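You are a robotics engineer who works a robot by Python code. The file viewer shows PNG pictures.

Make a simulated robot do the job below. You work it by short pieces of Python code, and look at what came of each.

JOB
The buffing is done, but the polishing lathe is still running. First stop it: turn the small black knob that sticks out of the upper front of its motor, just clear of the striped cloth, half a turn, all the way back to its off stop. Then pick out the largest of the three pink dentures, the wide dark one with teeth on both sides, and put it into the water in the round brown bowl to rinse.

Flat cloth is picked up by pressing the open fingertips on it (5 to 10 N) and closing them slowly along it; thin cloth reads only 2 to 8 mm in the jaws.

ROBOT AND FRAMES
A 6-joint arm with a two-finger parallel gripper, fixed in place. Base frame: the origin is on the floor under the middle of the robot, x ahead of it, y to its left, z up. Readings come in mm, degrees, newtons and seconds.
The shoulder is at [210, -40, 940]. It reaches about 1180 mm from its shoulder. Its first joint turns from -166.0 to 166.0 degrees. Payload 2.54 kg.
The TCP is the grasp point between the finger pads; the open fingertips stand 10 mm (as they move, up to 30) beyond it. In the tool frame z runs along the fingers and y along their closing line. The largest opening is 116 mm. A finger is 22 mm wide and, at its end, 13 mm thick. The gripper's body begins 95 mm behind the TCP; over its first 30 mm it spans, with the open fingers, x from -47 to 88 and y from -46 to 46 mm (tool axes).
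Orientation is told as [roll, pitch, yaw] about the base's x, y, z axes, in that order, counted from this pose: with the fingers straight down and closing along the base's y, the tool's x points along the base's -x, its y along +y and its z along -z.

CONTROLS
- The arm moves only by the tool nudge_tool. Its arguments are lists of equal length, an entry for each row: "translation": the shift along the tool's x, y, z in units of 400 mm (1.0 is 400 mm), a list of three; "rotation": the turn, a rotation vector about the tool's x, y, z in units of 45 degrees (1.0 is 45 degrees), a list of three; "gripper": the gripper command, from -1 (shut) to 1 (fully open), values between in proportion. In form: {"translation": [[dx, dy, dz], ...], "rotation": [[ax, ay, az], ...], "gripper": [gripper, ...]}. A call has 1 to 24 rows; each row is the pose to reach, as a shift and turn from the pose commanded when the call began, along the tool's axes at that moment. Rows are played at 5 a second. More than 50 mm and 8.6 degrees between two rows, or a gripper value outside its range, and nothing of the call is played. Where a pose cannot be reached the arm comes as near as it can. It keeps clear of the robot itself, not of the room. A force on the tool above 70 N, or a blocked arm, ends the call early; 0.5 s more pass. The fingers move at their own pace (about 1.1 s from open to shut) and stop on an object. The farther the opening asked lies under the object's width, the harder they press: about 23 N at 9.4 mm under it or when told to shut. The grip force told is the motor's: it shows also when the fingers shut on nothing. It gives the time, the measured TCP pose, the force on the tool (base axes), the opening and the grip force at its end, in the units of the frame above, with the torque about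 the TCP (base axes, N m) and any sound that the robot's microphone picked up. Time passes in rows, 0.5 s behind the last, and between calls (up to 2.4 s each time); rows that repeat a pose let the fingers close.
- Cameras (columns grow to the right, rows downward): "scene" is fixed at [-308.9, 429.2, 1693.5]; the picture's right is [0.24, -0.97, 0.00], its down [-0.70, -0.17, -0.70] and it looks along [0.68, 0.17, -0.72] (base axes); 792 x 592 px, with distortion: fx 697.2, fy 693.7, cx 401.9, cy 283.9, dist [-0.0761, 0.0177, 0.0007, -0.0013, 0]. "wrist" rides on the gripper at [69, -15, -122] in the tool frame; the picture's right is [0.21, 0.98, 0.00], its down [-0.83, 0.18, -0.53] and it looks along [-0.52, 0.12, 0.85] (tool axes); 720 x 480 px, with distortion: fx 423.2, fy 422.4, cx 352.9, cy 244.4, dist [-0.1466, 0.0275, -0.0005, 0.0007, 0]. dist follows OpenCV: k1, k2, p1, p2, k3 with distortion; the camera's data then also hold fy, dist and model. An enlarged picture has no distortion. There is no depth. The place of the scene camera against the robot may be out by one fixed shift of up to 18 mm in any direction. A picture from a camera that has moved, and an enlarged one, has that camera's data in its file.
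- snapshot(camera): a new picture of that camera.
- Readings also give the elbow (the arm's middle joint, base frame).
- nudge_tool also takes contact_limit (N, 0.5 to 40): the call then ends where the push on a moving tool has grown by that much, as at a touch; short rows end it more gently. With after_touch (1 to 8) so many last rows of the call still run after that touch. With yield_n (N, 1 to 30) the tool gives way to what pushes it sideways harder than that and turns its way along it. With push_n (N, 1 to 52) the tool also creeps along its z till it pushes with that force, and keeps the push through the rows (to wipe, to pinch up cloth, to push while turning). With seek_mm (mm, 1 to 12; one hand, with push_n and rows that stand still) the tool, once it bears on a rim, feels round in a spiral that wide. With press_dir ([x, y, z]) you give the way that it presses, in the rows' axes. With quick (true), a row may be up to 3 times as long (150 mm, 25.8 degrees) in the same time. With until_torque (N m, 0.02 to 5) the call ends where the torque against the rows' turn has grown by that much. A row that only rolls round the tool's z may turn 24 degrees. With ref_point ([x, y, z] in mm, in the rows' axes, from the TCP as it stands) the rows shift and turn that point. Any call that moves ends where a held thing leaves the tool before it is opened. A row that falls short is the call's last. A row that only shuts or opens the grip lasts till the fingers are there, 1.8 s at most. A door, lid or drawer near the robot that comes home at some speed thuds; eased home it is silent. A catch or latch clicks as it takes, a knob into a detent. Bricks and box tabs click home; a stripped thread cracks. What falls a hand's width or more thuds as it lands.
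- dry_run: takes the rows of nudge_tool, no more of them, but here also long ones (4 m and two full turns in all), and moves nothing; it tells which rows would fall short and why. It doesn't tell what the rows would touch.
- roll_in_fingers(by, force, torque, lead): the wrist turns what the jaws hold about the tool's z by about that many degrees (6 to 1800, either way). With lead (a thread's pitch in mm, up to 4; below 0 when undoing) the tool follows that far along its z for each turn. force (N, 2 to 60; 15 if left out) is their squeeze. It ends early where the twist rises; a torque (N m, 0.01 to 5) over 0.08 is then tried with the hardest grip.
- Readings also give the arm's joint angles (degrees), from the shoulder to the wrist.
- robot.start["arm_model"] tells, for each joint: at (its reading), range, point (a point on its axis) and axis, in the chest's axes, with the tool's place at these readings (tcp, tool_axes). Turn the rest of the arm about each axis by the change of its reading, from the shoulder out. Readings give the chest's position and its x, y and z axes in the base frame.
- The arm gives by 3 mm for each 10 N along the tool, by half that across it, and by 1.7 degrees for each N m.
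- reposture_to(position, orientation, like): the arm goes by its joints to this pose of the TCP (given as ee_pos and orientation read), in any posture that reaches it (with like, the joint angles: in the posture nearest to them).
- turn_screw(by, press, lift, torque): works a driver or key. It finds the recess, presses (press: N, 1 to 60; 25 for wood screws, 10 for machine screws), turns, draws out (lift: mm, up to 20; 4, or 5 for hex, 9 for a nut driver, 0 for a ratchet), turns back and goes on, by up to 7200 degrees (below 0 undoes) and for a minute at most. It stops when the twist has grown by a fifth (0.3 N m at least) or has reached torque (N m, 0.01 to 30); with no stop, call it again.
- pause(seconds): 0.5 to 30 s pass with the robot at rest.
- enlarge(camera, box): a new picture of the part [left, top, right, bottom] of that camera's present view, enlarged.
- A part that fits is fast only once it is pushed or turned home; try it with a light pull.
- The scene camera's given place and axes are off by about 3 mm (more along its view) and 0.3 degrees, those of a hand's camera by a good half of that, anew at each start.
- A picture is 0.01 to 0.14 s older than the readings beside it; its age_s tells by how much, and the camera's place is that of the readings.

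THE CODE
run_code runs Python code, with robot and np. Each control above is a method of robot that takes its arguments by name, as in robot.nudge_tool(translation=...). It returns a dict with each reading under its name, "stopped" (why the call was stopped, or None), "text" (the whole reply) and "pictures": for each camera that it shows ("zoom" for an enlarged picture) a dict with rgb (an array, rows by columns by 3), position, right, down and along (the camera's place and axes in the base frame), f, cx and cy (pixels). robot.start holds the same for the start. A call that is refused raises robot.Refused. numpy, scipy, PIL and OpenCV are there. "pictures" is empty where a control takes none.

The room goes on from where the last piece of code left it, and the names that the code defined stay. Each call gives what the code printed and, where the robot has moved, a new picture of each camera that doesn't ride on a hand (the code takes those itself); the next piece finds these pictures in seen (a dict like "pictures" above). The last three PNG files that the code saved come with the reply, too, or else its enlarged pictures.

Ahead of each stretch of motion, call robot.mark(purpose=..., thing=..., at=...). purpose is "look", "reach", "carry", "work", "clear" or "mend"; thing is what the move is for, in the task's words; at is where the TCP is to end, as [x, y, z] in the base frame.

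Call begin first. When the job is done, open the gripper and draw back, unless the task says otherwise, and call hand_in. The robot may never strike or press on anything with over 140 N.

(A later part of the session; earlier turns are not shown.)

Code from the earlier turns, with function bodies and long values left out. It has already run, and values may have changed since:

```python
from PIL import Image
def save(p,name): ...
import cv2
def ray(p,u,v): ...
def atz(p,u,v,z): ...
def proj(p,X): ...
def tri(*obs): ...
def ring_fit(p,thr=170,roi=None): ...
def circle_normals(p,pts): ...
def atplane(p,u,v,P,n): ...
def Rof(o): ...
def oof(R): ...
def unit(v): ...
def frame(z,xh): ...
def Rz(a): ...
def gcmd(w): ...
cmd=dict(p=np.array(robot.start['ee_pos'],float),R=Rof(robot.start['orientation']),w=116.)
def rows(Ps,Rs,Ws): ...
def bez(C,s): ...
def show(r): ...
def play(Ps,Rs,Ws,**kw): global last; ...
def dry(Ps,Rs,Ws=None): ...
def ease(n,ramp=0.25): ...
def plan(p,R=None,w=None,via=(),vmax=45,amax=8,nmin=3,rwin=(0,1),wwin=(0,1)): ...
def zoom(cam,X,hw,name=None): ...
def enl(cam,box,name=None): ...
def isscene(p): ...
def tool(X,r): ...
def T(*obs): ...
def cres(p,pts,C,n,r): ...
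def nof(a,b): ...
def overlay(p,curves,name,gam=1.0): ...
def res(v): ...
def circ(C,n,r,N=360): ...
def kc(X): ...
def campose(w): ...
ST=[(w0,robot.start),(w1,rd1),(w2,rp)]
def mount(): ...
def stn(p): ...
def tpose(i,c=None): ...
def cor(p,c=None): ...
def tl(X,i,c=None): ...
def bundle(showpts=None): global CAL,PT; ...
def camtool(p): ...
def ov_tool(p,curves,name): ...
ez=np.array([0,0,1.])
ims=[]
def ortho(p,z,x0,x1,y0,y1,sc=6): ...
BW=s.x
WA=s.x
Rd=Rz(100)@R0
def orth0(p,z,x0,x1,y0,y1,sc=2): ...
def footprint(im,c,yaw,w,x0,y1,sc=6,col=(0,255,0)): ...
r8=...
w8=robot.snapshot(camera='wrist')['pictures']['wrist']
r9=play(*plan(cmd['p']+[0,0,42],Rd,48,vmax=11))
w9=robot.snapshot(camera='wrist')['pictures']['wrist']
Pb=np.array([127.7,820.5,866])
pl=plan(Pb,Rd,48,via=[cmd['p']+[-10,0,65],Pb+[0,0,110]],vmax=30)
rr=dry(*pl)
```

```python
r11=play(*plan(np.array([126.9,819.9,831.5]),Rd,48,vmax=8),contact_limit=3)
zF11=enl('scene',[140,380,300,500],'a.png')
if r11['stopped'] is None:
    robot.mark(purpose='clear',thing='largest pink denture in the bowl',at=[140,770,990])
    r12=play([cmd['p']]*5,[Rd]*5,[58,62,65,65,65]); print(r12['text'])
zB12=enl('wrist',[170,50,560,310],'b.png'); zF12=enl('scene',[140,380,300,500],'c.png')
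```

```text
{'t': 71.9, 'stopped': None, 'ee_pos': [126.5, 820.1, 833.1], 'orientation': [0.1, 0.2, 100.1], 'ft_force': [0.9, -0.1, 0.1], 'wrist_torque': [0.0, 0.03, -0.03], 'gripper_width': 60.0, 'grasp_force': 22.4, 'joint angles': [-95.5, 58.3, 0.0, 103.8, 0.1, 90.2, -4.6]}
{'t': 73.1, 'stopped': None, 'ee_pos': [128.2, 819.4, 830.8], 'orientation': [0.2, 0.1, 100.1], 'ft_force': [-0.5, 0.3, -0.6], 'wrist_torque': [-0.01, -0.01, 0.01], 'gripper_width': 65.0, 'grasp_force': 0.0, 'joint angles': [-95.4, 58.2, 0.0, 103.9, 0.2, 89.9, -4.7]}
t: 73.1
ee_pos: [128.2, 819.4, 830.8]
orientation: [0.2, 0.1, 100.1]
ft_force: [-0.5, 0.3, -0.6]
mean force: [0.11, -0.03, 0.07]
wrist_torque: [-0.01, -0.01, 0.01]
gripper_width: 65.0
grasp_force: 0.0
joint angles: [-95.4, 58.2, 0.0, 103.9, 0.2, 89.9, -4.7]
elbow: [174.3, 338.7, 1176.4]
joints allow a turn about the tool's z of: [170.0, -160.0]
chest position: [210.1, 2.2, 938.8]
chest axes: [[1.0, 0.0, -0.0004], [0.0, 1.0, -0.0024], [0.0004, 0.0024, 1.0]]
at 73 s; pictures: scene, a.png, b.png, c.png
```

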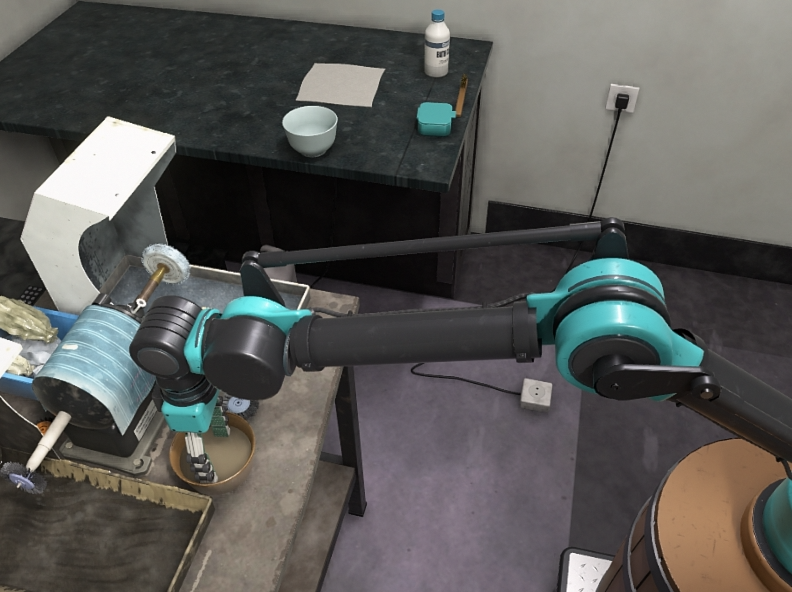

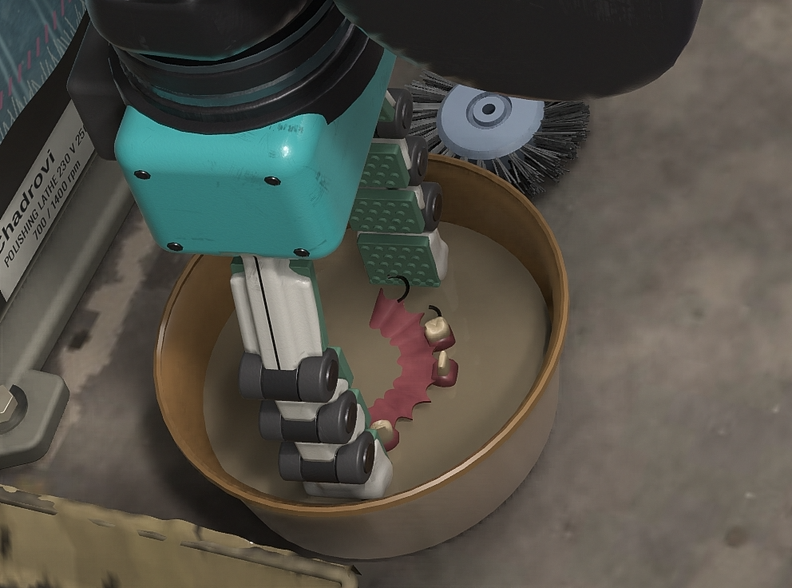

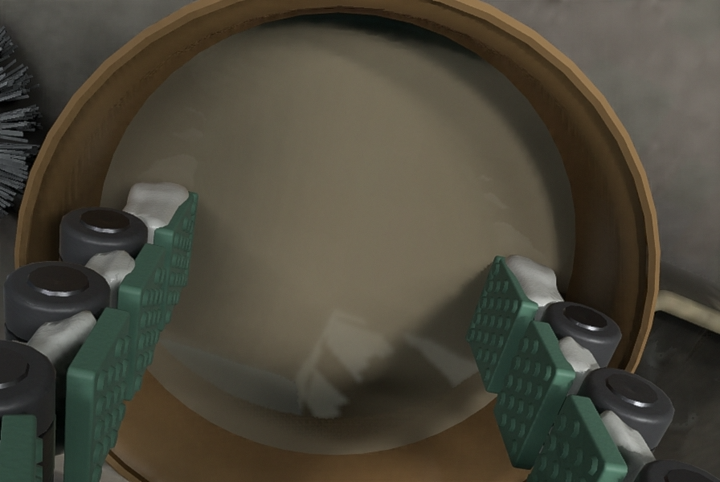

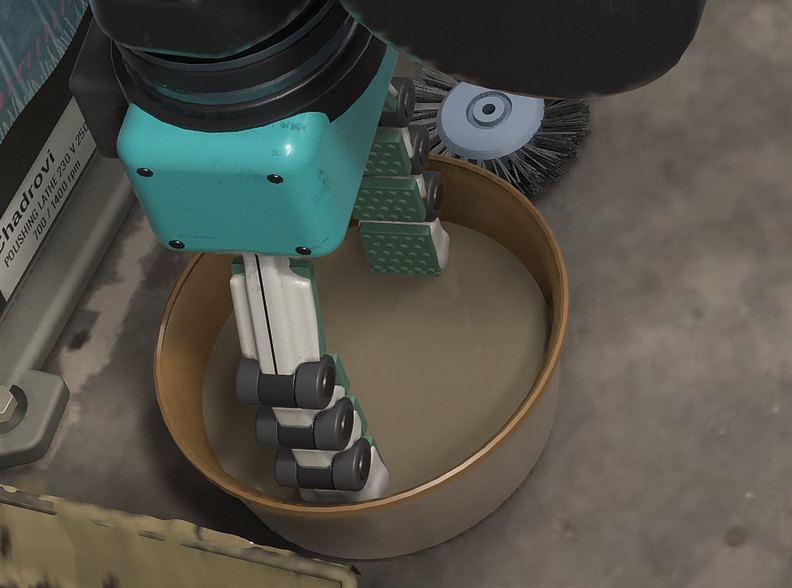

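```python
Pe=np.array([140,770,990.])
robot.mark(purpose='clear',thing='round brown bowl',at=Pe.tolist())
pl=plan(Pe,Rd,116,via=[cmd['p']+[0,0,80],cmd['p']+[0,0,125]],vmax=25,wwin=(0.4,1))
r13=play(*pl)
w13=robot.snapshot(camera='wrist')['pictures']['wrist']; save(w13,'a.png')
zE=enl('scene',[0,220,330,500],'b.png'); zK13=enl('scene',[115,285,170,326],'c.png')
b=enl('scene',[0,450,64,498])['rgb'][::2,::2]; print('brush change since stop',np.abs(b.astype(float)-ims[-1]).mean())
```

```text
{'t': 75.3, 'stopped': None, 'ee_pos': [141.1, 770.8, 990.3], 'orientation': [-0.1, 0.0, 100.1], 'ft_force': [-0.1, 0.1, 0.0], 'wrist_torque': [-0.01, 0.0, -0.03], 'gripper_width': 116.5, 'grasp_force': 0.0, 'joint angles': [-94.9, 45.3, 0.0, 92.3, 0.0, 89.9, -5.2]}
brush change since stop 3.0080596211548594
at 75 s; pictures: scene, a.png, b.png, c.png
```

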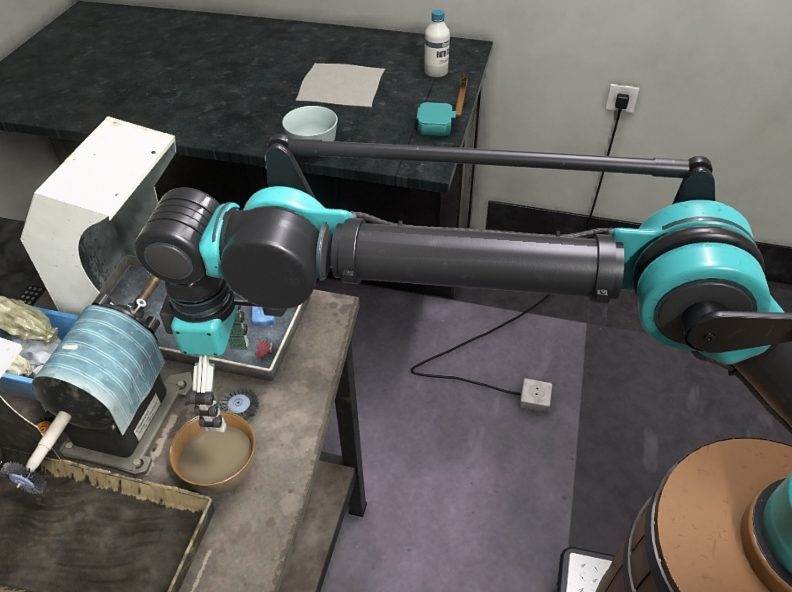

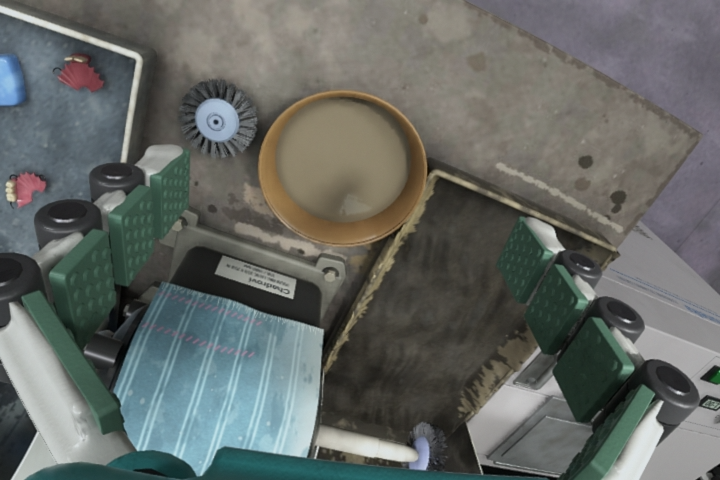

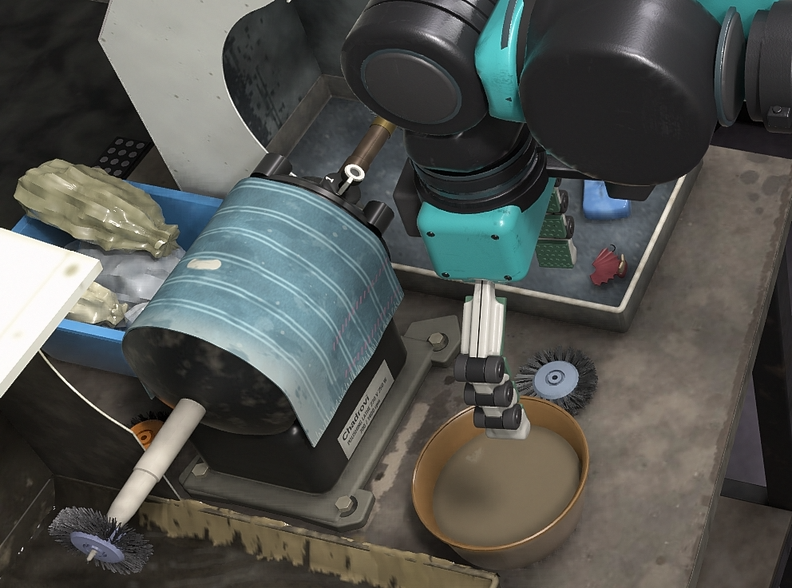

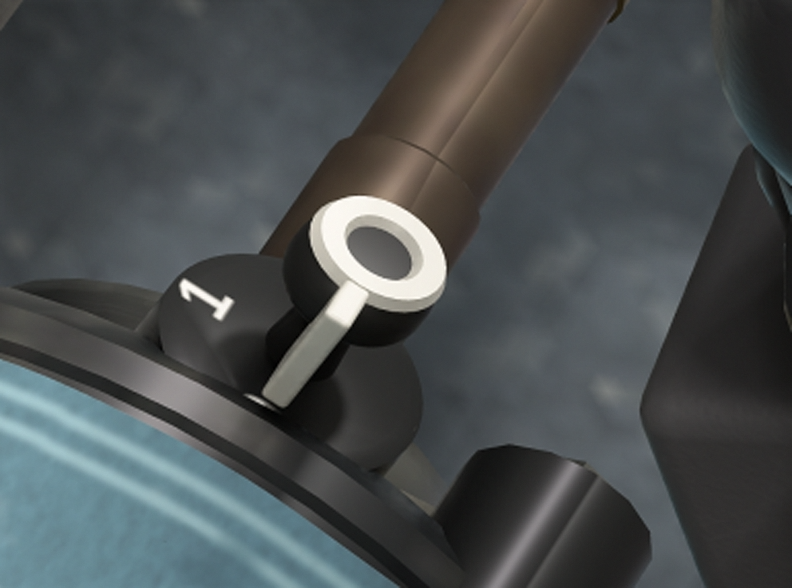

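```python
robot.pause(seconds=1); c=enl('scene',[0,450,64,498])['rgb'][::2,::2]
def hp(a): g=a.mean(2).astype(np.float32); return (g-cv2.GaussianBlur(g,(0,0),3))[80:140,20:150].ravel()
print(np.corrcoef(hp(ims[-1]),hp(b))[0,1],np.corrcoef(hp(c),hp(b))[0,1],ims[-1].mean(),b.mean(),c.mean())
Image.fromarray(np.hstack([ims[-1],c])).save('a.png')
```

```text
0.9772912173401402 0.9991858681563268 61.01361403147117 62.0302285897524 62.02808126617651
at 76 s; pictures: scene, a.png
```

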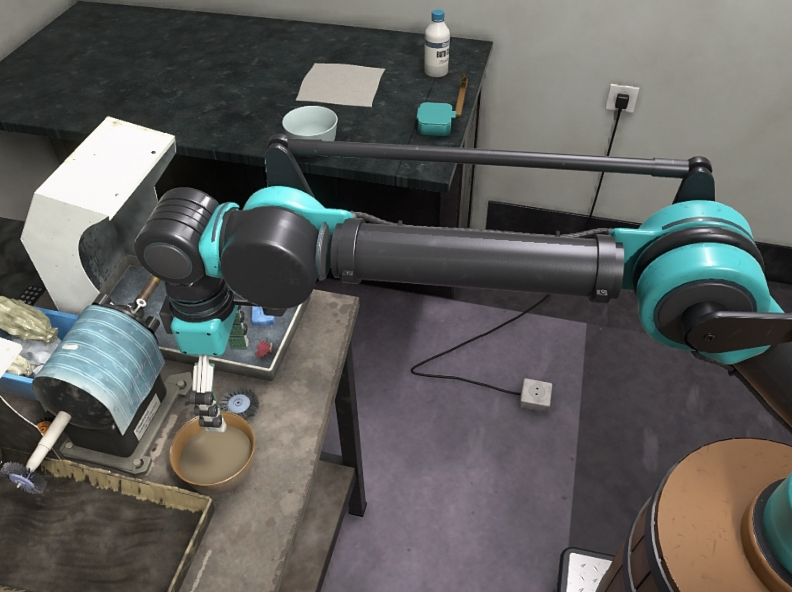

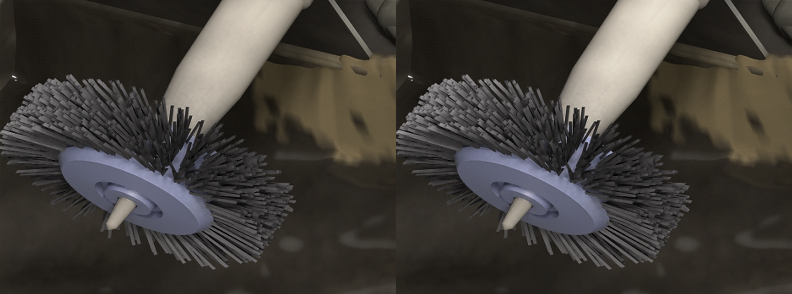

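Request:
hand_in()

```text
Handed in.
```

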